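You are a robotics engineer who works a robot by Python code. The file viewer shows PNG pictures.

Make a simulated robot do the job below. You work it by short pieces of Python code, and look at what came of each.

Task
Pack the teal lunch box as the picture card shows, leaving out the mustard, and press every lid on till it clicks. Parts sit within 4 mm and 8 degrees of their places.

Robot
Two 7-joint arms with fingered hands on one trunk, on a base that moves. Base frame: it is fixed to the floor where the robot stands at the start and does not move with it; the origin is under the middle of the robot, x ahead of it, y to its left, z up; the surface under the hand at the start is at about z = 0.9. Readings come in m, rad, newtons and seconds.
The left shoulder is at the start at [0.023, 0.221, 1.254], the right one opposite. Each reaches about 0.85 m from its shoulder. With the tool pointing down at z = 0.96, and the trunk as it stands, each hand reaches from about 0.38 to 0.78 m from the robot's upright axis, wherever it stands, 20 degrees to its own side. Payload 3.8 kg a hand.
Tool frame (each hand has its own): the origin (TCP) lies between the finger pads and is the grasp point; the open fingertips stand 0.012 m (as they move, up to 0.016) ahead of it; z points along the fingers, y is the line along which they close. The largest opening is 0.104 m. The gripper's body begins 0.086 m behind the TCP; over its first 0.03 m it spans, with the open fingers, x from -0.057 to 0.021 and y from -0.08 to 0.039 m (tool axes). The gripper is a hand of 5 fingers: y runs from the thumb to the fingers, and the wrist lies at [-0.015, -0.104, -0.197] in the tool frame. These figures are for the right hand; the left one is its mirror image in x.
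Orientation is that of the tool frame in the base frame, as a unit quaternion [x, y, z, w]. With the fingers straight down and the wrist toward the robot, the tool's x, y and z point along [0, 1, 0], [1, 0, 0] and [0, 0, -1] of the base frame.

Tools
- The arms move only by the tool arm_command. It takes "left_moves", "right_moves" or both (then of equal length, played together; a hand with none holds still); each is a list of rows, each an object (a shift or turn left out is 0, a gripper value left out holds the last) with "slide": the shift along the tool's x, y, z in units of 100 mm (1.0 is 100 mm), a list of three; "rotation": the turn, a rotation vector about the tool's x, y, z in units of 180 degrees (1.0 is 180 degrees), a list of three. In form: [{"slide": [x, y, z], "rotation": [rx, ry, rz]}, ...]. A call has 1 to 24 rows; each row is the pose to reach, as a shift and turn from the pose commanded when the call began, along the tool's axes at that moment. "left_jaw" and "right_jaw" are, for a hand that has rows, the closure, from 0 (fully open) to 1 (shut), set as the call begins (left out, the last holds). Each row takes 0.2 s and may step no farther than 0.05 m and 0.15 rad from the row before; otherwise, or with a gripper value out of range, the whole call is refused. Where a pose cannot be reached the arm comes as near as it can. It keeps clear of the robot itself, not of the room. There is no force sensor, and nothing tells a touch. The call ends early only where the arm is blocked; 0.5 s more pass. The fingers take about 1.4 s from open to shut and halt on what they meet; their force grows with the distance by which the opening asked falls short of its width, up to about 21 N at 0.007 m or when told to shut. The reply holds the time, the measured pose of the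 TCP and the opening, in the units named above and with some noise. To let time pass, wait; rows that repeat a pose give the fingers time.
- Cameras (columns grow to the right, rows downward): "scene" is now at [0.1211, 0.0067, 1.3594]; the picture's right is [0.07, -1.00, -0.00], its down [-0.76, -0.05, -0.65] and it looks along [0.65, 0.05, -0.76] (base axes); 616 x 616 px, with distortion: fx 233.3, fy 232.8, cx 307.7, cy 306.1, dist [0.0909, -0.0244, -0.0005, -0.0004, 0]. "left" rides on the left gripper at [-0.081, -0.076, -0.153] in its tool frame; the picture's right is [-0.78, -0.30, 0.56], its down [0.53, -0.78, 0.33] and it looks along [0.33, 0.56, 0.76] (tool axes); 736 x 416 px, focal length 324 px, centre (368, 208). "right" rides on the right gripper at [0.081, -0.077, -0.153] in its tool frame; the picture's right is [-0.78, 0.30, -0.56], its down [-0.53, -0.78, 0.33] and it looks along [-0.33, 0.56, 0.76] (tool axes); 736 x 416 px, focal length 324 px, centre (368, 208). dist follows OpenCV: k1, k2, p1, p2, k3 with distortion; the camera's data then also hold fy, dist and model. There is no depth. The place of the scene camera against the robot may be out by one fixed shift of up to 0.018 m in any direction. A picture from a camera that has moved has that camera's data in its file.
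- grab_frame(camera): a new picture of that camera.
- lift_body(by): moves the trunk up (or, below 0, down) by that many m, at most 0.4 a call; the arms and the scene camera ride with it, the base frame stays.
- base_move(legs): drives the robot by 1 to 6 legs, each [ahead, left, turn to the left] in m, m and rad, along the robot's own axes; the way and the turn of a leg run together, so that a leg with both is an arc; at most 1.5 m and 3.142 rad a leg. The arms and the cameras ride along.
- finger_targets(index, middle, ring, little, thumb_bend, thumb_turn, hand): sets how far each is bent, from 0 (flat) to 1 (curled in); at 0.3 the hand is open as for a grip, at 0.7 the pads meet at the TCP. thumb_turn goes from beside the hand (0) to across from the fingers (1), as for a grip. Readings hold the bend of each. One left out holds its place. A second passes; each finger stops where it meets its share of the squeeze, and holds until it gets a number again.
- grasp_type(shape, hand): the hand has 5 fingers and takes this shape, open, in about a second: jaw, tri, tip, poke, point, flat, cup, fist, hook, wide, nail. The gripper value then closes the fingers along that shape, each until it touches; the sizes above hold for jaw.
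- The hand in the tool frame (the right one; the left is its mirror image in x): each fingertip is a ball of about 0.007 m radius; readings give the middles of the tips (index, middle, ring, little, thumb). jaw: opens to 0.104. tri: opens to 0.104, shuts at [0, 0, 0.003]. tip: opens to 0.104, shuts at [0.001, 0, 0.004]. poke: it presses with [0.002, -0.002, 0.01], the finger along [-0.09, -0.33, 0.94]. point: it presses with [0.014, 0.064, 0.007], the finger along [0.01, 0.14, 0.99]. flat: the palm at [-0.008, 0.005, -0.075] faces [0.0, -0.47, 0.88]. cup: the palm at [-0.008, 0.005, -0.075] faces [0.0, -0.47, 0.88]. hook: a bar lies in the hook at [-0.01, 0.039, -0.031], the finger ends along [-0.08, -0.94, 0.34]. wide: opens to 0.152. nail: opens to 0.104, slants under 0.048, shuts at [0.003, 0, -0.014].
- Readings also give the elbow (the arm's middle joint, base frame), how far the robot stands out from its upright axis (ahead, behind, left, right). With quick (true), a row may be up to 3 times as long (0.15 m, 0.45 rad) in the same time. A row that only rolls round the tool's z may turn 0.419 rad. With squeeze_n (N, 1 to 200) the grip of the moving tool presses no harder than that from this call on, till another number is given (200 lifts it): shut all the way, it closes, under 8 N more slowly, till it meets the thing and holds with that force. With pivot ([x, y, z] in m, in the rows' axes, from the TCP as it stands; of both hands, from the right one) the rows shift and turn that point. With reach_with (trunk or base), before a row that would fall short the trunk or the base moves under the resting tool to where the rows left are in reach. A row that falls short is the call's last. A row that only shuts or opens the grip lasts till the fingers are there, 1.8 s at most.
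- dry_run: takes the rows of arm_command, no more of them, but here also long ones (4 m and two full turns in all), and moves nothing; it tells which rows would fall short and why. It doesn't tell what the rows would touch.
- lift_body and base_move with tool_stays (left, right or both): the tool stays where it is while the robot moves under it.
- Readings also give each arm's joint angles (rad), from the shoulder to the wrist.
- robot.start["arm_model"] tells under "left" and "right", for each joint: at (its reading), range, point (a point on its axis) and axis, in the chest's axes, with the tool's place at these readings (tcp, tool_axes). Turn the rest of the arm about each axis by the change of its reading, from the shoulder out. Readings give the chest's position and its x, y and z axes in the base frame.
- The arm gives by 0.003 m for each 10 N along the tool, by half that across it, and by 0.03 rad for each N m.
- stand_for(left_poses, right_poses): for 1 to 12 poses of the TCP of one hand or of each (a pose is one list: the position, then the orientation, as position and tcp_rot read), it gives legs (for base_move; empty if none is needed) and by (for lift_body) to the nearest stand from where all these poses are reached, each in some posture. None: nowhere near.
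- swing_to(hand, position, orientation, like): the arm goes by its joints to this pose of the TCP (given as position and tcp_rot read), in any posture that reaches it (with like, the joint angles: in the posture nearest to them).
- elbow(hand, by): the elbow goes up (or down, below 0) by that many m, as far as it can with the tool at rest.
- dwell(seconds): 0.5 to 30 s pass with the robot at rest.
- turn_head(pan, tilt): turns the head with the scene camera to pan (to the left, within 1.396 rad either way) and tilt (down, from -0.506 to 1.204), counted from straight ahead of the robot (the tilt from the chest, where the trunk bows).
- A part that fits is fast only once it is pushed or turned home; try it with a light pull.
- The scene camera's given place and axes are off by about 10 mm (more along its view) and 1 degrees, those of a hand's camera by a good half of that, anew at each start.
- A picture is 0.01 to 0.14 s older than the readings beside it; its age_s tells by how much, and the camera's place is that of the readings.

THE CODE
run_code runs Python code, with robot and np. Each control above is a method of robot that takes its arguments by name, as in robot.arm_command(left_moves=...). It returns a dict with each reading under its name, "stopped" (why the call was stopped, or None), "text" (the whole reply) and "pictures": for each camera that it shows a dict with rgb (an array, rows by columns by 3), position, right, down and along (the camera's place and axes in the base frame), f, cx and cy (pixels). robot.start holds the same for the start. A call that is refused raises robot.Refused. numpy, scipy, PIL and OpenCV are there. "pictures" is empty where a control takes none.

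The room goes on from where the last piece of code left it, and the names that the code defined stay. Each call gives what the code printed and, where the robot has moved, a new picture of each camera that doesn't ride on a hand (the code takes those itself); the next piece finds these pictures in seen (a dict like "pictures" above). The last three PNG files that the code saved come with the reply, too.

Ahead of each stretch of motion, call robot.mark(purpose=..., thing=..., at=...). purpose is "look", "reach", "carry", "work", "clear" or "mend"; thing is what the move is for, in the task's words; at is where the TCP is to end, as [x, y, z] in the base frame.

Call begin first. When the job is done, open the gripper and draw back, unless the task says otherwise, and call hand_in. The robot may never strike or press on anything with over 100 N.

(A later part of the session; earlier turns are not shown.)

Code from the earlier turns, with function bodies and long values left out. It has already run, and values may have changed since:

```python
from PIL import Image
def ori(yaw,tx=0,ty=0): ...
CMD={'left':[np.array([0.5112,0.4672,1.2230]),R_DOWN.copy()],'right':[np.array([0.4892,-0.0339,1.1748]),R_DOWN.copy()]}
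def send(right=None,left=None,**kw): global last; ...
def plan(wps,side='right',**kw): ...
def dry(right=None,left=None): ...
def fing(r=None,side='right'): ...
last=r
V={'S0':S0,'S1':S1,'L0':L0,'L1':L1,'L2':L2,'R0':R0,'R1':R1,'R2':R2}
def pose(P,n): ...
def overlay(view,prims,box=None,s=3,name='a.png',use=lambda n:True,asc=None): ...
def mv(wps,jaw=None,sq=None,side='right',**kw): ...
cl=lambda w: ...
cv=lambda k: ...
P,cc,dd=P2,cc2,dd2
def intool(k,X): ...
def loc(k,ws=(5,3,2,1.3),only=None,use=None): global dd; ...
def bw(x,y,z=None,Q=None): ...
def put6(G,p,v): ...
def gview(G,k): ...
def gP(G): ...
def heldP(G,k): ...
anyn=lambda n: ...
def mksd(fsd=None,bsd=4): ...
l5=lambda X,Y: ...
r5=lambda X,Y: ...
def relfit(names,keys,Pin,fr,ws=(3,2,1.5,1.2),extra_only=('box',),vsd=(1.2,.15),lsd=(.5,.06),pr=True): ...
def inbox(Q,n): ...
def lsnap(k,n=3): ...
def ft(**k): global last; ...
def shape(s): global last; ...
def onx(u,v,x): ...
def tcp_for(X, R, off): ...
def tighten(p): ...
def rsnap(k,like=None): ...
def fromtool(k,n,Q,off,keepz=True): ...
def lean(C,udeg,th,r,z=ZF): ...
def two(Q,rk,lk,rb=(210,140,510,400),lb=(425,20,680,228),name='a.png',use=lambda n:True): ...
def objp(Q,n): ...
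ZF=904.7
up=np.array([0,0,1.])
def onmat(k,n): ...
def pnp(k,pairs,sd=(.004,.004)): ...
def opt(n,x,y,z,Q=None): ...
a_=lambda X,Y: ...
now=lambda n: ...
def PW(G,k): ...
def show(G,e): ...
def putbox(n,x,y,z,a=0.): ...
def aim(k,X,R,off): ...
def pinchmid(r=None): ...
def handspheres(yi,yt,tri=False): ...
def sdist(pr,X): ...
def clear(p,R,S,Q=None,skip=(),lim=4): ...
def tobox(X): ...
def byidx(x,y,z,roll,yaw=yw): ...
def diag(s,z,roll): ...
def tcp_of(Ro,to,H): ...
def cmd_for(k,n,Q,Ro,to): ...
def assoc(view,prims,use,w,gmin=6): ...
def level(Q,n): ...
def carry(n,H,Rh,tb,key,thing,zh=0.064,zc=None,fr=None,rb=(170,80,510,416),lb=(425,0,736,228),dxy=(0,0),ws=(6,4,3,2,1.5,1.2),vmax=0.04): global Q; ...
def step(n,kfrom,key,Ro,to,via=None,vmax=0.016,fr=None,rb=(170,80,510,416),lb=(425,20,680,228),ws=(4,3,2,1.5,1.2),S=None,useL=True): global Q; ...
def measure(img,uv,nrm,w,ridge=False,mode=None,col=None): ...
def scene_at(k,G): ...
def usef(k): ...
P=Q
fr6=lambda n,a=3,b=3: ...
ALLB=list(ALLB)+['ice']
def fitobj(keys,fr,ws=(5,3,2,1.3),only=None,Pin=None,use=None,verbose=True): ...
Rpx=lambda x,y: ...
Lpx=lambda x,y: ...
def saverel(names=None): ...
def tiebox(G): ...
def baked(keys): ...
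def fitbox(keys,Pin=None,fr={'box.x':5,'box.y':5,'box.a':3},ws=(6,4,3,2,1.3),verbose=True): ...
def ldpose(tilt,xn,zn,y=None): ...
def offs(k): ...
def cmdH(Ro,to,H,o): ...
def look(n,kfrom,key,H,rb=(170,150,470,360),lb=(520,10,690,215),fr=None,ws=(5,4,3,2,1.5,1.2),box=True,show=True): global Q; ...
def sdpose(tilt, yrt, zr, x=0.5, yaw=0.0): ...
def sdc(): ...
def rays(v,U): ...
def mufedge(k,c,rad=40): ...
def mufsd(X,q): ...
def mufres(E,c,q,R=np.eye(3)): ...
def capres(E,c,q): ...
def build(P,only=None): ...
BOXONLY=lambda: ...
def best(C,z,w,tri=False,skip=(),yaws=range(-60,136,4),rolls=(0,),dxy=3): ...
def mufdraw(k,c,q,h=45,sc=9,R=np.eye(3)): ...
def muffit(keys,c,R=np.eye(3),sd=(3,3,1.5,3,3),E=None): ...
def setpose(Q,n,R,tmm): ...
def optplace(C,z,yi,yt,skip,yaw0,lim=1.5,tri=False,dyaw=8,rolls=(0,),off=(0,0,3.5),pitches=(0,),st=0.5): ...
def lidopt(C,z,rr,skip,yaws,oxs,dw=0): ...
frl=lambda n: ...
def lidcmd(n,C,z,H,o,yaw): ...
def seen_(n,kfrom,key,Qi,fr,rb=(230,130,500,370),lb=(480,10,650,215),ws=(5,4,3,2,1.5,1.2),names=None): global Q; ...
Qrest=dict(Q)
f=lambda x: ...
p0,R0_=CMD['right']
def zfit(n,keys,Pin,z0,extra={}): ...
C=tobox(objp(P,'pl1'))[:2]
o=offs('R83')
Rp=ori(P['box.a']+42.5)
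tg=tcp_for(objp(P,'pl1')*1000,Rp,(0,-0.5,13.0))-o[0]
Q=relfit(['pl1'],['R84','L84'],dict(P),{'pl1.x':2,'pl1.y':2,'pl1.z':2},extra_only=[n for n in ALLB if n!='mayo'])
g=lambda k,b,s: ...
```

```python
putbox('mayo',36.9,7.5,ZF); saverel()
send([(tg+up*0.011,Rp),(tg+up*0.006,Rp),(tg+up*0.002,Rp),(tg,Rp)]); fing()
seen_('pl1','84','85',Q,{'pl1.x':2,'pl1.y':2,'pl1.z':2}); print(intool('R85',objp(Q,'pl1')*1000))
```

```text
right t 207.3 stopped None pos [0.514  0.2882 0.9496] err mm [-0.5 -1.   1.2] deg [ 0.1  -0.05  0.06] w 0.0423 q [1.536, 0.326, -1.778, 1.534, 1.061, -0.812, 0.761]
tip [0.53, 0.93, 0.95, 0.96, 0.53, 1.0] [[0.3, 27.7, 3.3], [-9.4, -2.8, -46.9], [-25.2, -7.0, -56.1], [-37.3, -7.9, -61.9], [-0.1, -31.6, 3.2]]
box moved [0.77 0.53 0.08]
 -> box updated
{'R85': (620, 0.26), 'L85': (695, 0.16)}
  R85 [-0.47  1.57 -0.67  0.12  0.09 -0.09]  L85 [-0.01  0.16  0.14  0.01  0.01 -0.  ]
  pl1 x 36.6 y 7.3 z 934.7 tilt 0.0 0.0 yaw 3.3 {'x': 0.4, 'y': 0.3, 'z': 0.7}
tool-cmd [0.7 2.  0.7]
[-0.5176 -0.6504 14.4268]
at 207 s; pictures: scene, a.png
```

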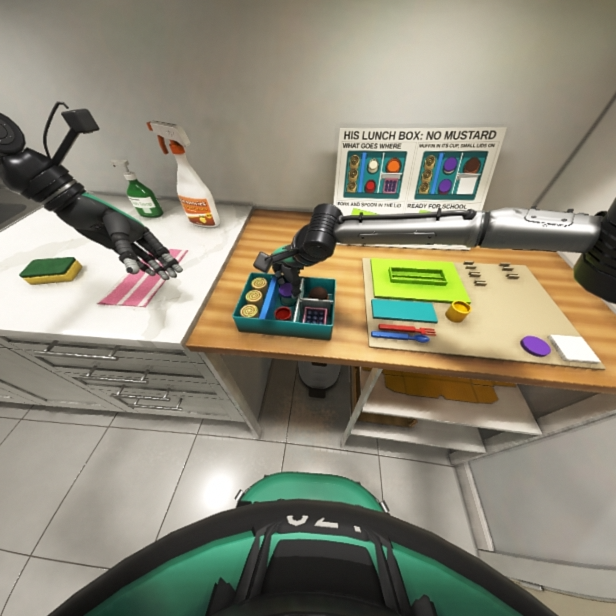

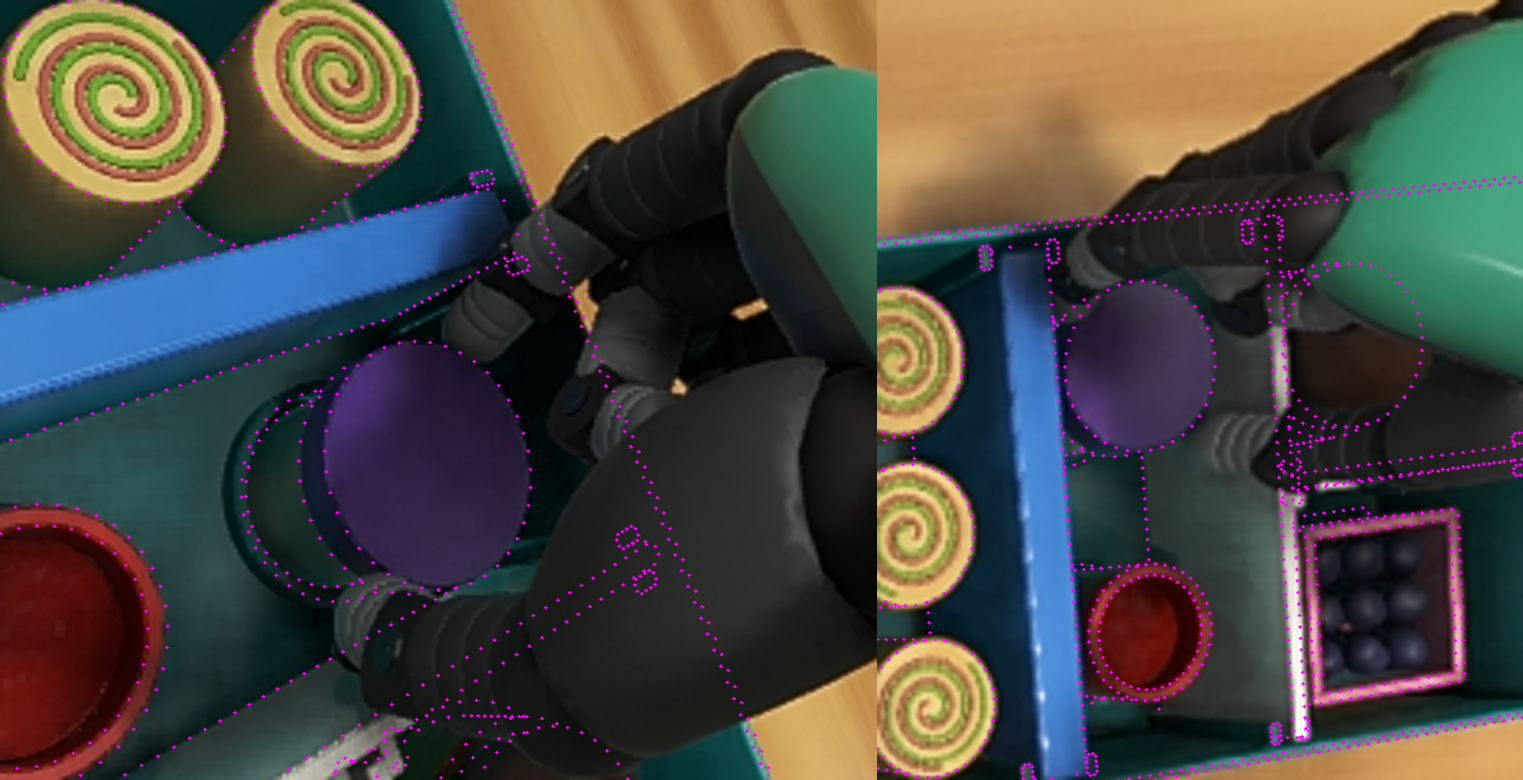

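```python
p0,R0_=CMD['right']
send([(p0-up*0.002,R0_),(p0-up*0.002,R0_)],right_jaw=1.0,squeeze_n=8); fing()
rsnap('R86','R85'); lsnap('L86')
p0,R0_=CMD['right']
send([(p0+up*0.002,R0_),(p0+up*0.0045,R0_)]); fing()
seen_('pl1','86','87',{**Q,'pl1.z':Q['pl1.z']+4},{'pl1.x':2,'pl1.y':2,'pl1.z':3})
Image.fromarray(np.hstack([g('R86',(280,220,400,340),8),g('R87',(280,220,400,340),8)])).save('b.png')
Image.fromarray(np.hstack([g('L86',(505,70,585,150),10),g('L87',(505,70,585,150),10)])).save('c.png')
```

```text
right t 208.2 stopped None pos [0.5156 0.2898 0.9461] err mm [ 1.1  0.6 -0.3] deg [0.05 0.1  0.06] w 0.04 q [1.532, 0.325, -1.778, 1.532, 1.059, -0.81, 0.763]
tip [0.55, 0.94, 0.97, 0.98, 0.54, 1.0] [[0.0, 26.0, 4.7], [-8.7, -2.0, -49.3], [-24.4, -6.7, -58.0], [-36.5, -8.1, -63.1], [-0.4, -27.2, 3.3]]
right t 209.1 stopped None pos [0.5157 0.2894 0.9524] err mm [1.2 0.2 1.5] deg [0.05 0.1  0.06] w 0.0361 q [1.539, 0.326, -1.773, 1.536, 1.068, -0.819, 0.757]
tip [0.58, 1.0, 1.0, 1.0, 0.55, 1.0] [[-0.2, 22.1, 3.4], [-9.0, -2.8, -56.7], [-24.0, -6.2, -63.6], [-35.9, -7.2, -68.7], [-0.1, -24.8, 1.8]]
box moved [-0.04 -0.19 -0.01]
{'R87': (634, 0.25), 'L87': (708, 0.17)}
  R87 [ 0.41  0.6   0.5   0.09  0.13 -0.15]  L87 [ 0.01  0.31  0.15  0.01  0.   -0.  ]
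  pl1 x 36.5 y 5.9 z 938.7 tilt 0.0 0.0 yaw 3.3 {'x': 0.8, 'y': 0.5, 'z': 1.4}
tool-cmd [0.8 2.2 0.9]
at 209 s; pictures: scene, a.png, b.png, c.png
```

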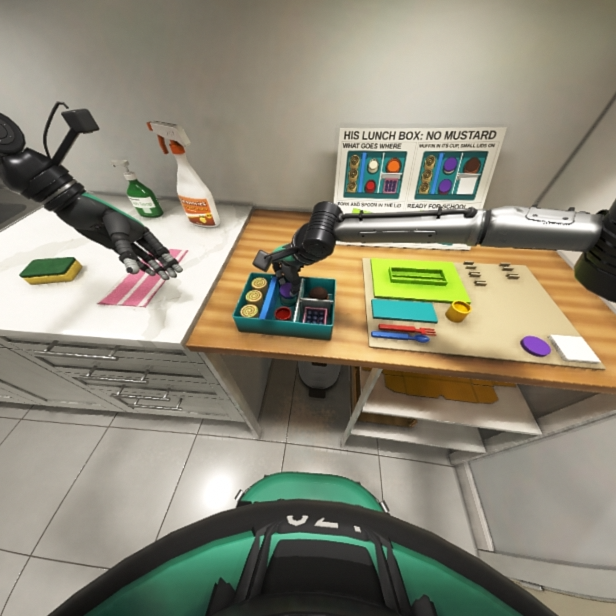

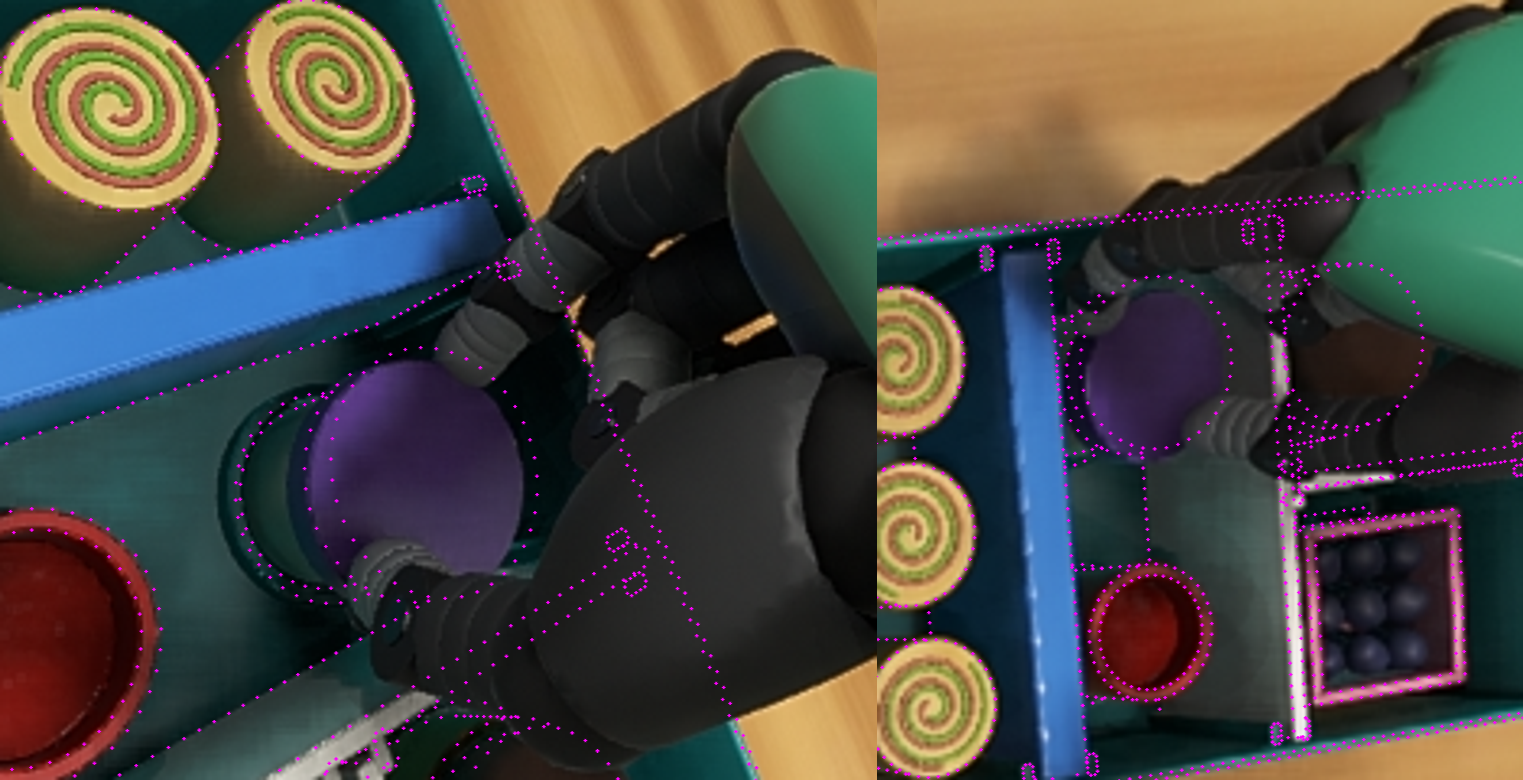

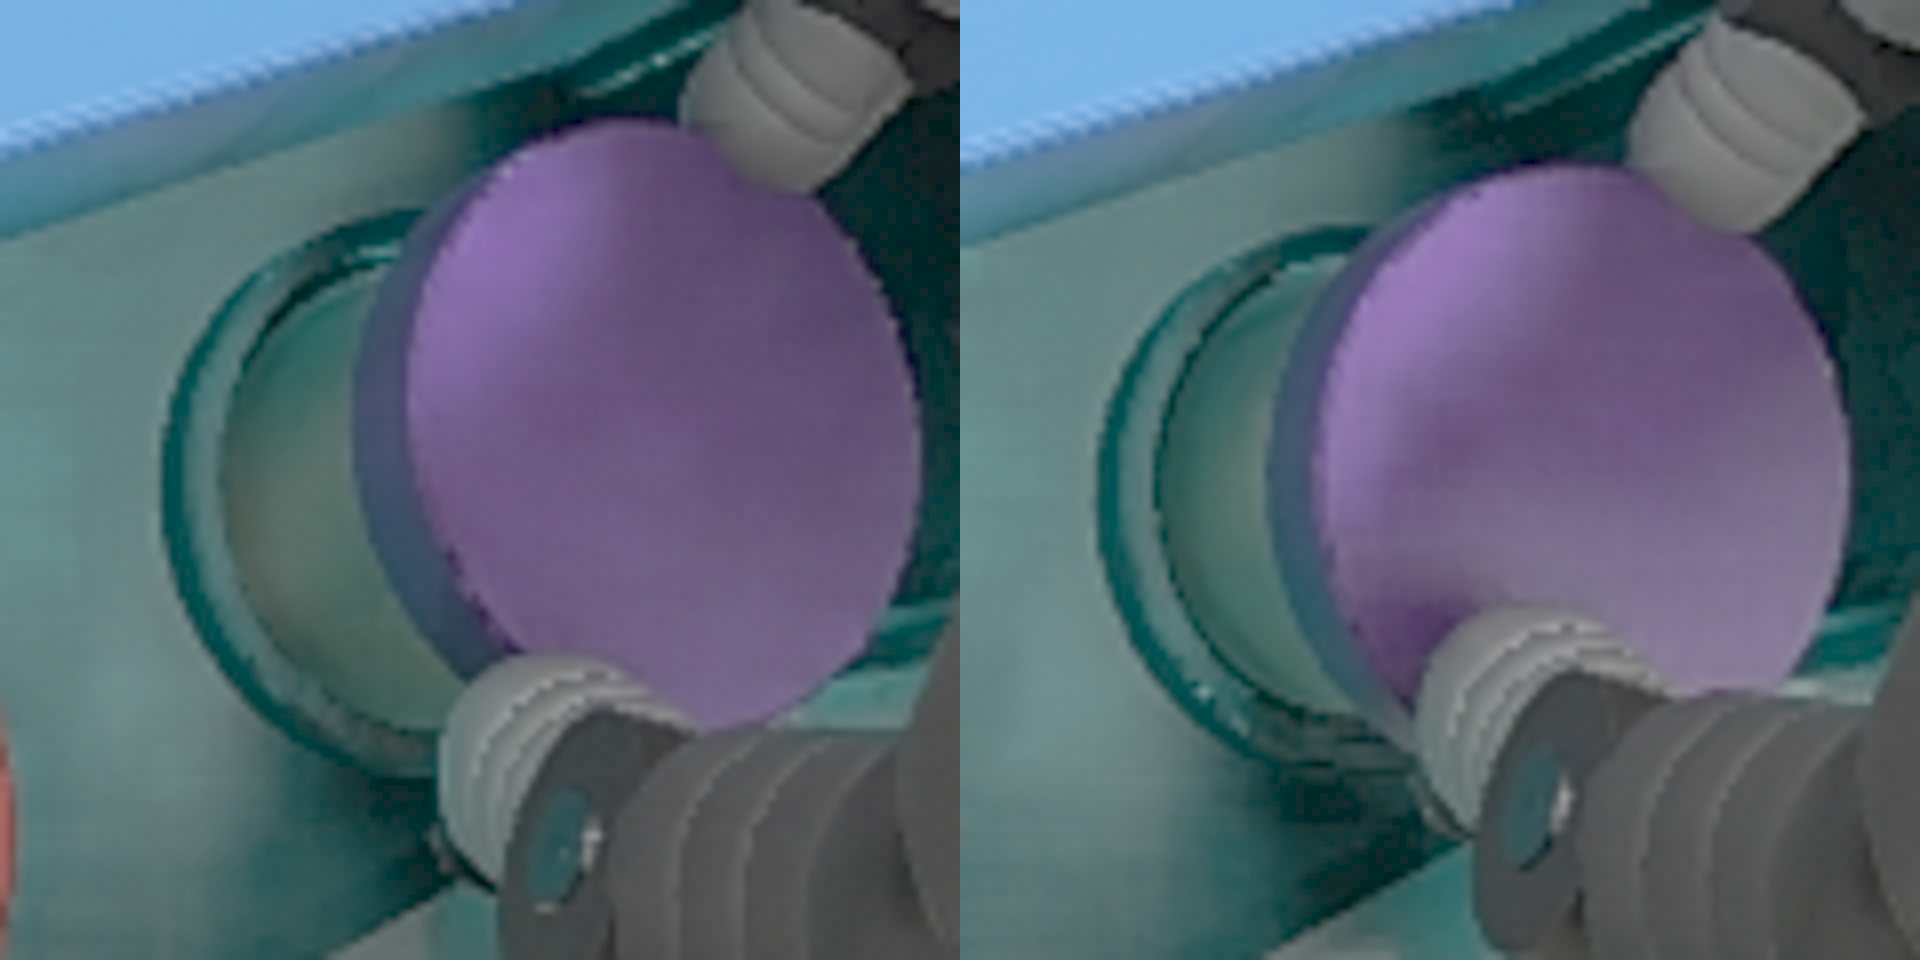

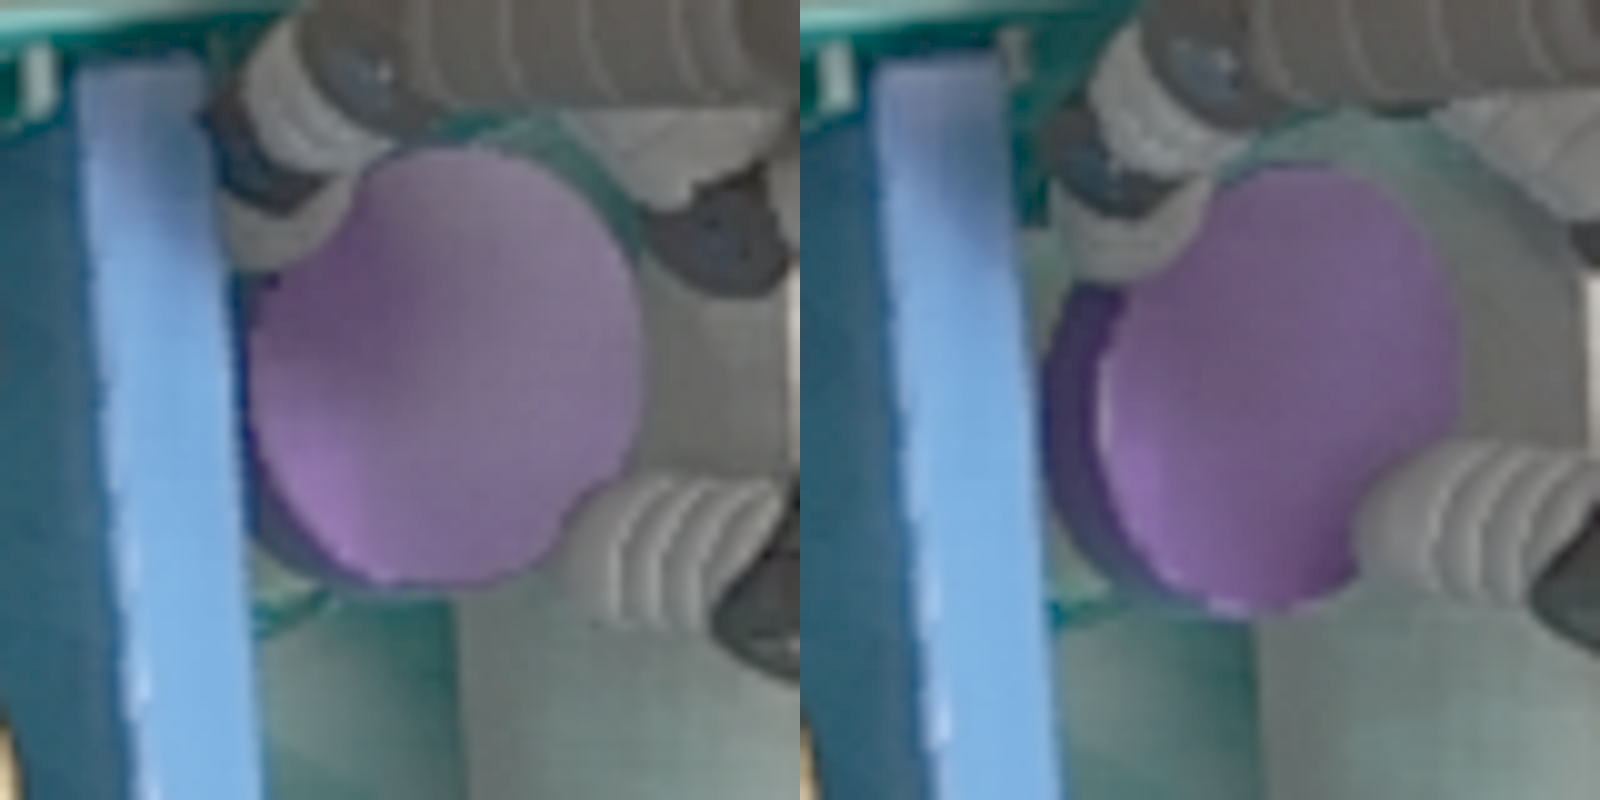

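```python
res=[]
for th in (4,8,12):
    Rt,t=lean((36.7,7.3),42.5,th,18.95); Qi=setpose(P,'pl1',Rt,(t+Rt@np.array([0,0,.0303]))*1000)
    Qx=relfit(['pl1'],['R87','L87'],Qi,{'pl1.x':4,'pl1.y':4,'pl1.z':3,'pl1.rx':8,'pl1.ry':8},ws=(5,4,3,2,1.5,1.2),extra_only=[n for n in ALLB if n!='mayo'],pr=False)
    print(th,inbox(Qi,'pl1'),'->',inbox(Qx,'pl1'))
R_,t_=pose(Qx,'pl1'); foot=t_-R_@np.array([0,0,.0303]); print('foot if fast',tobox(foot),'tilt',np.degrees(np.arccos(R_[2,2])))
Qx=setpose(Qx,'mayo',R_,foot*1000)
two(Qx,'R87','L87',rb=(280,210,420,340),lb=(505,70,595,150))
```

```text
4 x 35.1 y 5.8 z 936.5 tilt 2.5 -3.1 yaw 3.2 -> x 33.7 y 5.2 z 937.2 tilt 3.2 -4.1 yaw 3.2
8 x 33.5 y 4.3 z 937.6 tilt 5.1 -6.2 yaw 3.0 -> x 33.5 y 5.1 z 937.4 tilt 2.9 -3.9 yaw 3.0
12 x 31.8 y 2.8 z 938.6 tilt 7.7 -9.3 yaw 2.7 -> x 33.4 y 5.0 z 937.5 tilt 2.7 -4.2 yaw 2.7
foot if fast [ 35.5   6.6 907.3] tilt 4.973659400531118
at 209 s; pictures: a.png
```

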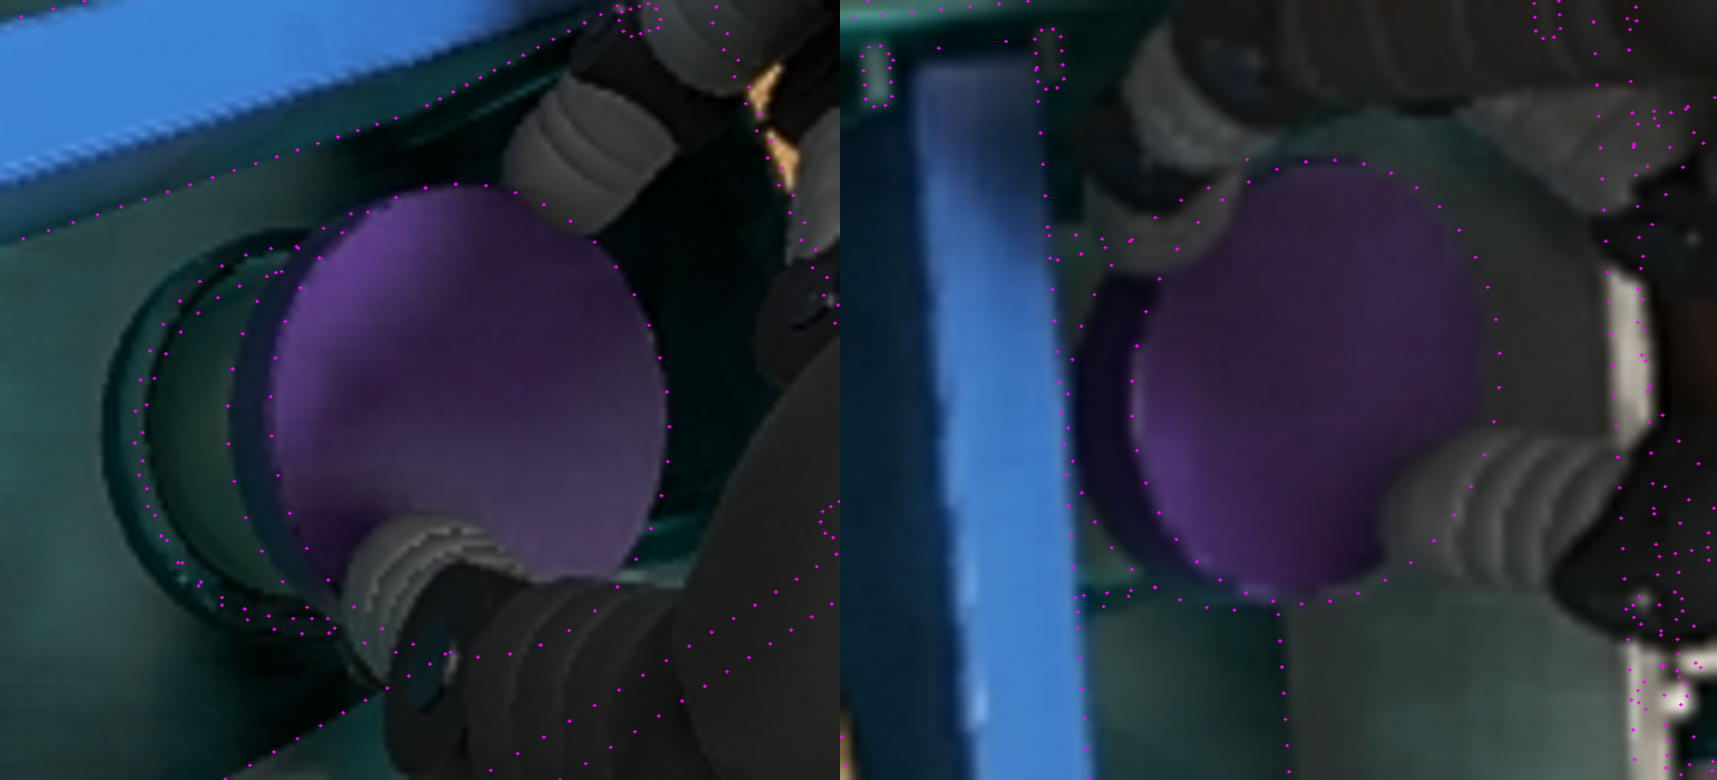

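```python
p0,R0_=CMD['right']
send([(p0-up*0.0015,R0_),(p0-up*0.003,R0_)]); fing()
p0,R0_=CMD['right']
robot.mark(purpose='clear',thing='purple lid',at=(p0+up*0.018).tolist())
send([(p0,R0_),(p0+up*0.003,R0_),(p0+up*0.011,R0_),(p0+up*0.018,R0_)],right_jaw=cl(44)); fing()
Qi=dict(P); c=bw(35.8,7,934.9)*1000; Qi.update({'pl1.x':c[0],'pl1.y':c[1],'pl1.z':c[2],'pl1.rx':0.,'pl1.ry':0.})
seen_('pl1','84','88',Qi,{**frl('pl1'),'pl1.z':3})
Image.fromarray(np.hstack([g('R84',(280,220,400,340),8),g('R88',(280,220,400,340),8)])).save('b.png')
```

```text
right t 209.8 stopped None pos [0.5152 0.291  0.9529] err mm [0.7 1.8 5. ] deg [0.15 0.05 0.06] w 0.0312 q [1.553, 0.321, -1.791, 1.531, 1.079, -0.805, 0.764]
tip [0.59, 1.0, 1.0, 1.0, 0.57, 1.0] [[0.6, 21.1, 4.5], [-9.1, -1.6, -58.3], [-24.8, -4.8, -64.9], [-36.9, -5.7, -70.9], [-0.5, -24.7, 3.1]]
right t 212.0 stopped None pos [0.5155 0.2885 0.9655] err mm [ 1.  -0.7 -0.4] deg [ 0.1  -0.05  0.06] w 0.0449 q [1.573, 0.332, -1.773, 1.552, 1.098, -0.829, 0.756]
tip [0.52, 0.93, 0.95, 0.96, 0.53, 1.0] [[-0.5, 29.3, 4.3], [-8.4, -3.2, -46.8], [-24.9, -7.3, -55.5], [-35.9, -8.2, -62.2], [0.4, -30.3, 3.4]]
box moved [-0.45 -0.39 -0.03]
 -> box updated
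{'R88': (654, 0.27), 'L88': (718, 0.16)}
  R88 [ 0.34 -0.07  0.41  0.12  0.2  -0.06]  L88 [ 0.01  0.12  0.08 -0.    0.01 -0.  ]
  pl1 x 35.7 y 7.7 z 934.8 tilt 0.4 0.7 yaw 3.3 {'x': 0.6, 'y': 0.3, 'z': 0.8, 'rx': 1.6, 'ry': 1.2}
tool-cmd [ 0.6  1.9 -0.4]
at 212 s; pictures: scene, a.png, b.png
```

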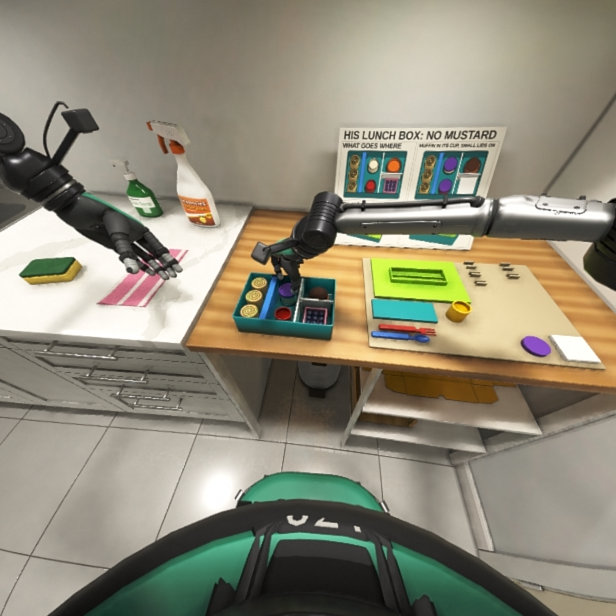

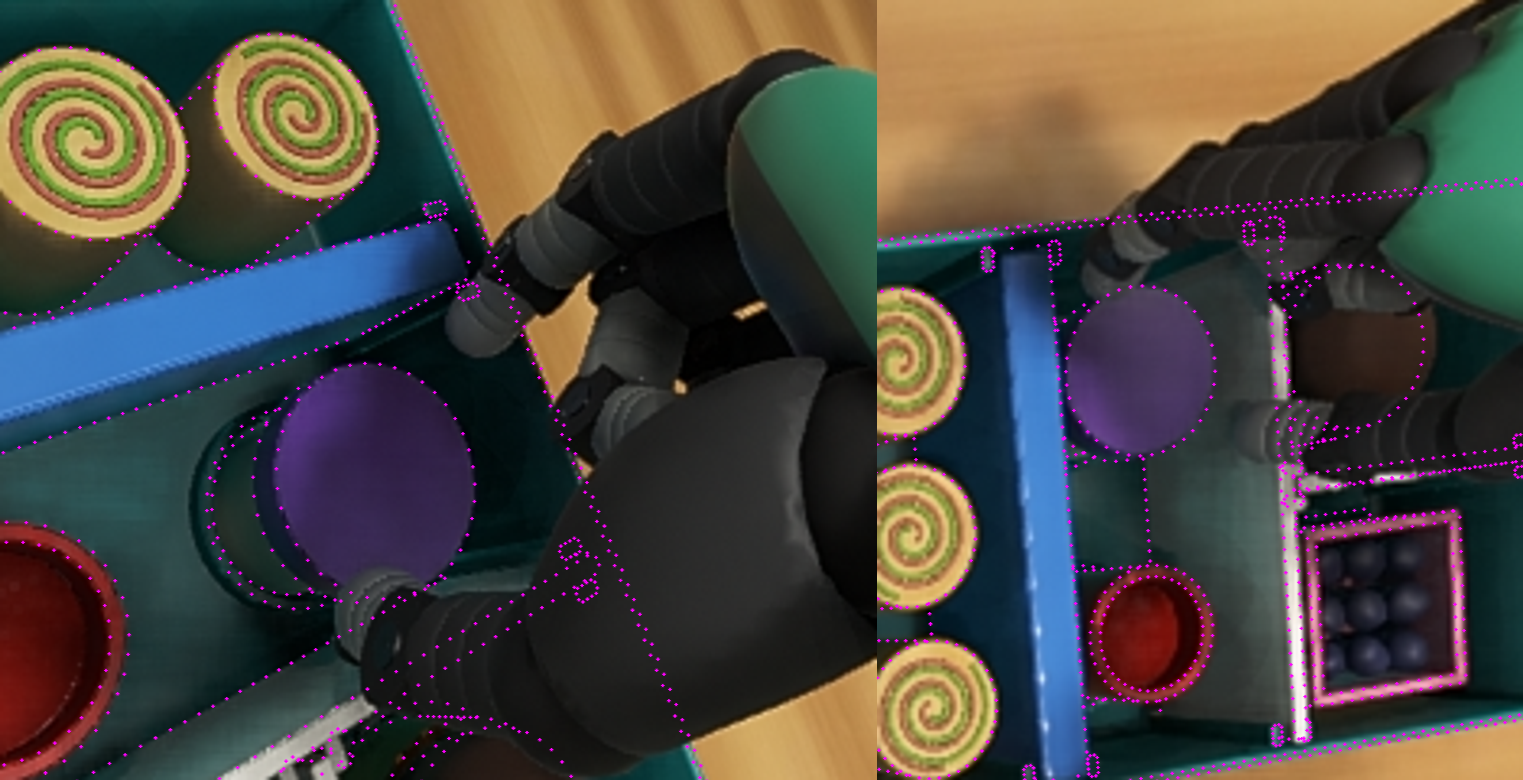

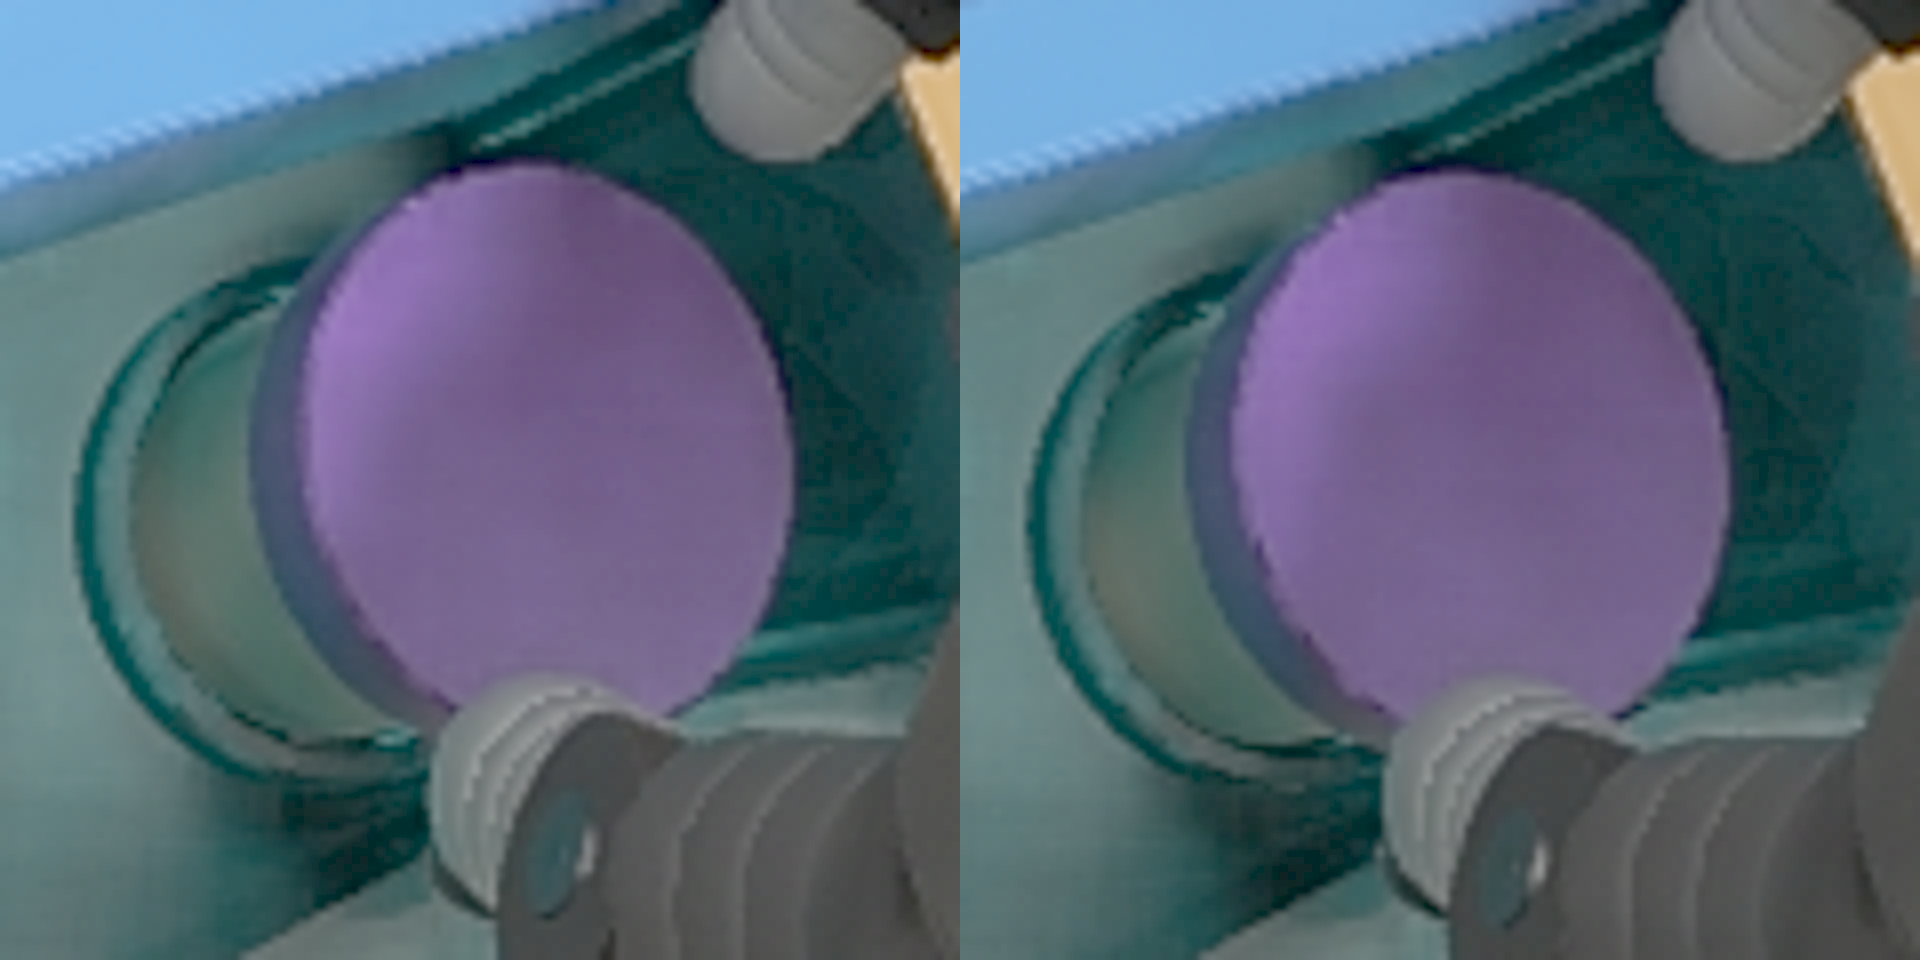

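```python
putbox('pl1',35.7,7.6,934.8); putbox('mayo',35.7,7.6,ZF); ALLB.append('pl1'); saverel()
Cr=tobox(objp(P,'red'))[:2]
for z in (945,942): print(lidopt(Cr,z,26.8,('red',),range(30,50),(-2,0,2)))
p0,R0_=CMD['right']
Rg=ori(P['box.a']+42); X=opt('pl2',0,0,0)*1000
g_=tcp_for(X,Rg,(0,-0.6,11.7)); hov=g_+up*0.036-np.array([.002,.001,0])
pa=plan([(np.r_[p0[:2],0.995],R0_),(np.r_[hov[0],hov[1]+0.03,0.985],Rg),(hov,Rg)],blend=[0.02,0.025])
t=dry(pa+[(g_,Rg)]); print(len(pa),t.split('\n')[0],g_)
if t.startswith('every'):
    robot.mark(purpose='reach',thing='purple lid',at=g_.tolist())
    send(pa); fing()
    rsnap('R89','R72'); loc('R89',use=onmat)
    Q=fitobj(['R89'],{'pl2.x':2,'pl2.y':2,'wl.x':2,'wl.y':2,'wl.a':2})
    overlay(cv('R89'),build(Q),(150,110,510,416),4,'a.png')
    lsnap('L89'); G=fitbox(['L89'],ws=(3,2,1.3))
    Q2=relfit(['sd','ld','red','tub','ice','w1','w2','w3'],['L89'],{**G},{'sd.x':1,'sd.y':1,'sd.a':1,'ld.x':.5,'ld.y':.5,'red.x':1,'red.y':1,'tub.x':1,'tub.y':1,'tub.a':1,'ice.y':1,**{w+a:2 for w in('w1','w2','w3') for a in('.x','.y')}},extra_only=ALLB)
    overlay(cv('L89'),build(Q2),(425,40,690,228),6,'c.png')
```

```text
[(-1.1, 43, -2, 'thb', 'box/wx1'), (-1.0, 40, 0, 'thb', 'box/wx1'), (-1.0, 37, 2, 'thb', 'ld')]
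[(-2.4, 42, -2, 'thb', 'box/rib7'), (-2.3, 38, 0, 'thb', 'box/wx1'), (-2.3, 35, 2, 'thb', 'box/rib7')]
17 every row is in reach [ 0.4082 -0.23    0.9188]
right t 215.7 stopped None pos [ 0.4067 -0.2316  0.9558] err mm [ 0.5 -0.6  1. ] deg [ 0.21 -0.1   0.  ] w 0.045 q [1.559, 1.688, -1.792, 1.765, 2.018, -0.796, -0.853]
tip [0.52, 0.93, 0.95, 0.96, 0.53, 1.0] [[-0.5, 29.3, 4.3], [-8.4, -3.2, -46.8], [-24.9, -7.3, -55.5], [-35.9, -8.2, -62.2], [0.4, -30.3, 3.4]]
R89 dv [ 1.6  0.4 -1.3] [-0.01 -0.01 -0.13] tool-cmd [ 3.7  1.  -1.3] [ 0.18 -0.12  0.14]
{'R89': (74, 0.29)}
pl2.x 409.18(0.2); pl2.y -229.75(0.2); wl.x 406.57(0.3); wl.y -297.29(0.2); wl.a -1.60(0.6)
{'L89': (1022, 0.19)}
box.x 477.57(0.1); box.y 285.08(0.1); box.a -3.38(0.0)
{'L89': (1023, 0.14)}
  L89 [-0.05  0.03  0.09  0.01  0.    0.02]
  sd x -0.1 y -66.2 z 904.7 tilt 0.0 0.0 yaw -0.1 {'x': 0.2, 'y': 0.6, 'a': 0.4}
  ld x 0.3 y -24.9 z 904.7 tilt 0.0 0.0 yaw 90.0 {'x': 0.4, 'y': 0.2}
  red x -35.4 y 6.6 z 904.7 tilt 0.0 0.0 yaw -0.0 {'x': 0.2, 'y': 0.3}
  tub x -37.9 y -67.0 z 904.7 tilt 0.0 0.0 yaw -0.1 {'x': 0.2, 'y': 0.2, 'a': 0.5}
  ice x 0.0 y 44.8 z 904.7 tilt 0.0 0.0 yaw 90.0 {'y': 0.3}
  w1 x 0.1 y 81.1 z 904.7 tilt 0.0 0.0 yaw 0.1 {'x': 0.3, 'y': 0.3}
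  w2 x 44.1 y 80.2 z 904.7 tilt 0.0 0.0 yaw 0.1 {'x': 0.3, 'y': 0.3}
  w3 x -45.7 y 79.3 z 904.7 tilt 0.0 0.0 yaw 0.1 {'x': 0.3, 'y': 0.3}
at 216 s; pictures: scene, a.png, c.png
```

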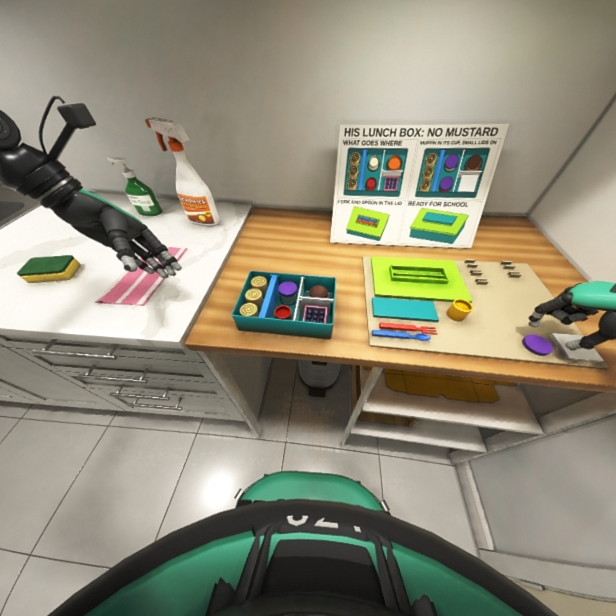

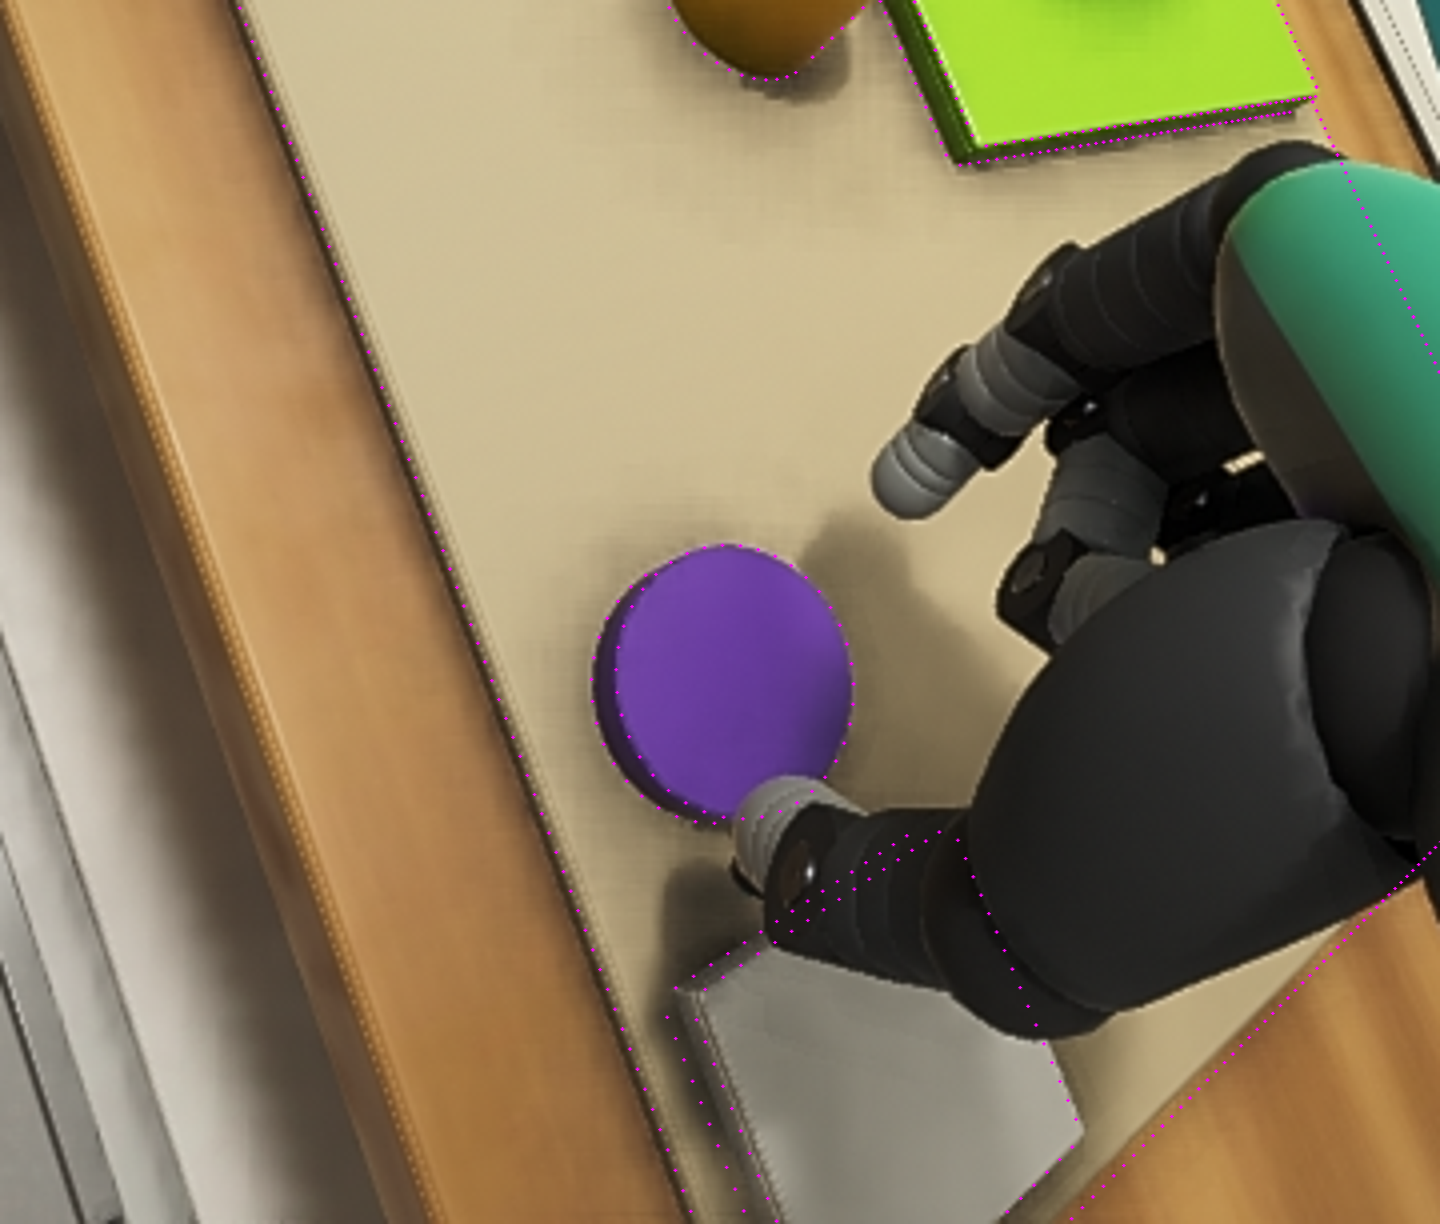

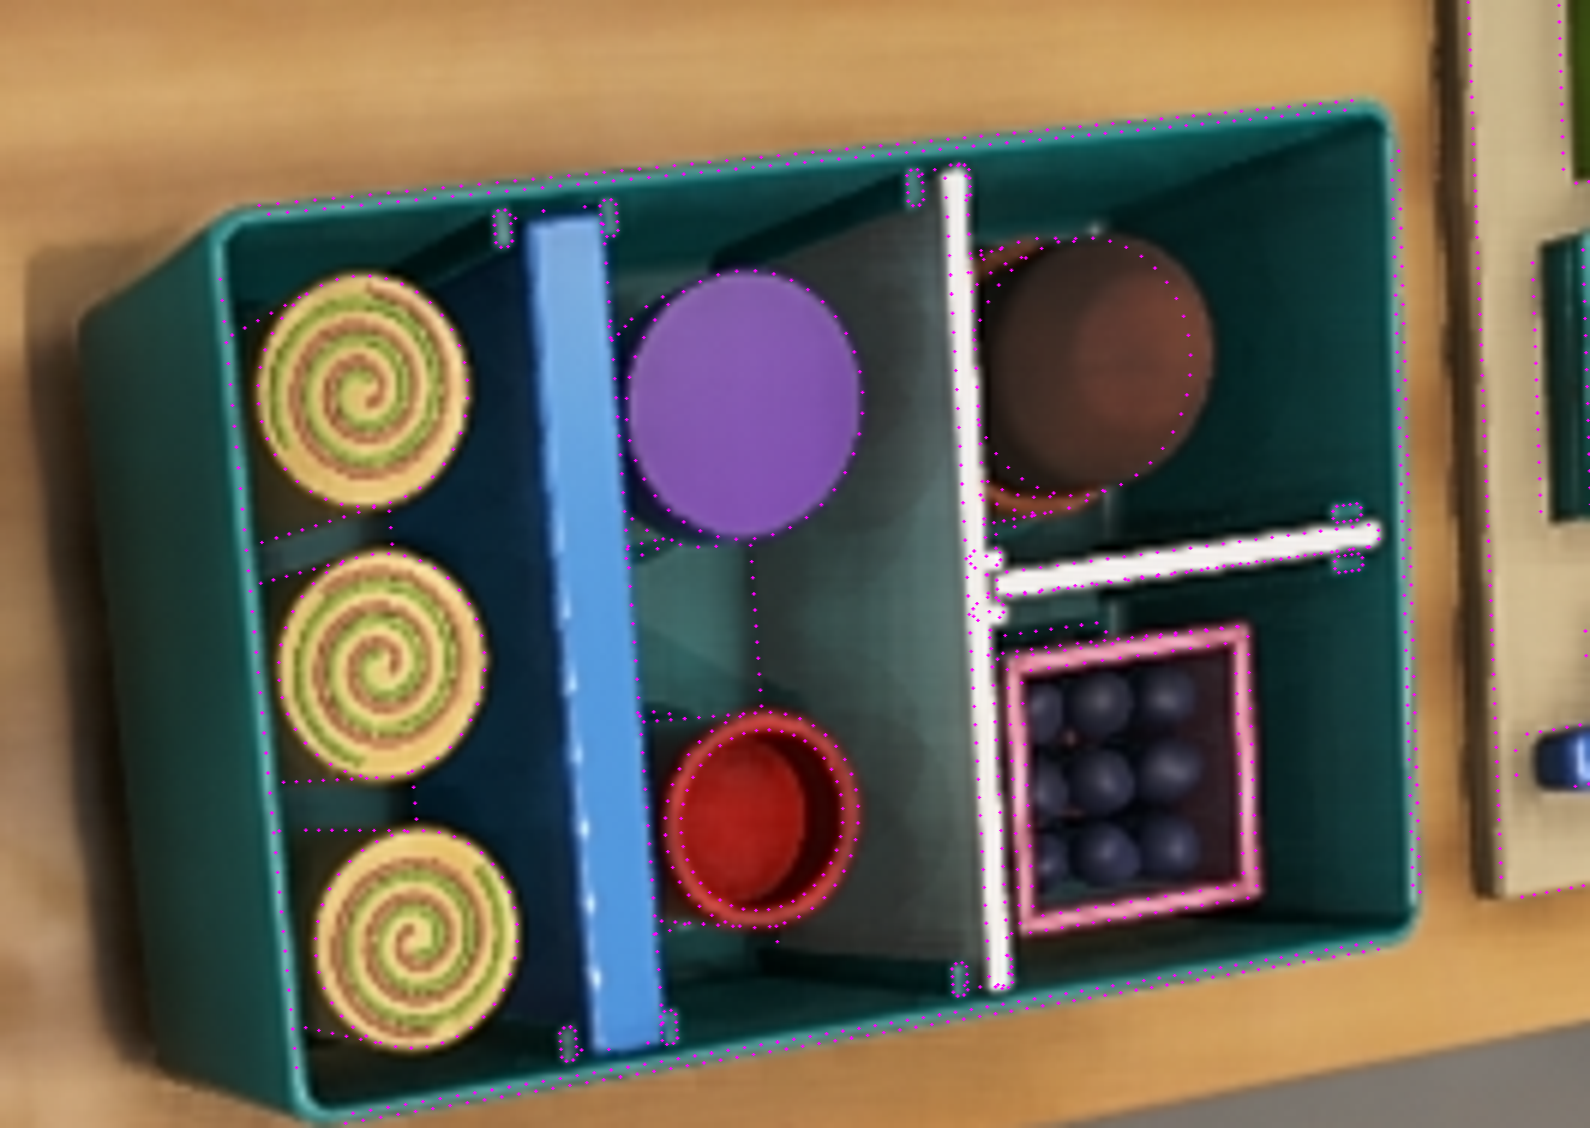

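```python
P.update(G)
for n in ('sd','ld','red','tub','ice','w1','w2','w3'):
    for a in 'xya': P[n+'.'+a]=Q2[n+'.'+a]
saverel()
nomat=lambda k,n:onmat(k,n) and n.split('/')[0]!='mat'
dd['R89']=np.zeros(6); loc('R89',use=nomat)
X=opt('pl2',0,0,0)*1000
g_=aim('R89',X,Rg,(0.0,-0.6,11.3))+np.array([0.0003,0,0]); print(g_)
mv([(g_+up*0.012,Rg),(g_,Rg)],jaw=cl(53),vmax=0.016,blend=0.004); fing()
rsnap('R90','R89'); loc('R90',use=nomat); print(intool('R90',X))
overlay(cv('R90'),build(P),(230,130,480,370),5,'a.png')
```

```text
R89 dv [-0.3 -0.2  0.3] [-0.03 -0.07 -0.05] tool-cmd [1.6 0.5 0.1] [ 0.23 -0.05  0.09]
[ 0.4069 -0.2305  0.9183]
right t 216.7 stopped None pos [ 0.4088 -0.2314  0.9196] err mm [ 1.9 -0.9  1.3] deg [ 0.21 -0.1   0.15] w 0.0514 q [1.504, 1.644, -1.845, 1.723, 2.066, -0.702, -0.923]
tip [0.5, 0.93, 0.95, 0.96, 0.51, 1.0] [[-0.3, 34.0, 4.1], [-8.4, -3.2, -46.8], [-24.9, -7.3, -55.5], [-35.9, -8.2, -62.2], [-0.1, -34.3, 2.7]]
R90 dv [ 0.7 -0.4  0.8] [-0.02 -0.12 -0.09] tool-cmd [1.3 0.9 1.2] [0.14 0.03 0.08]
[-0.3241 -0.8442 12.3845]
at 217 s; pictures: scene, a.png
```

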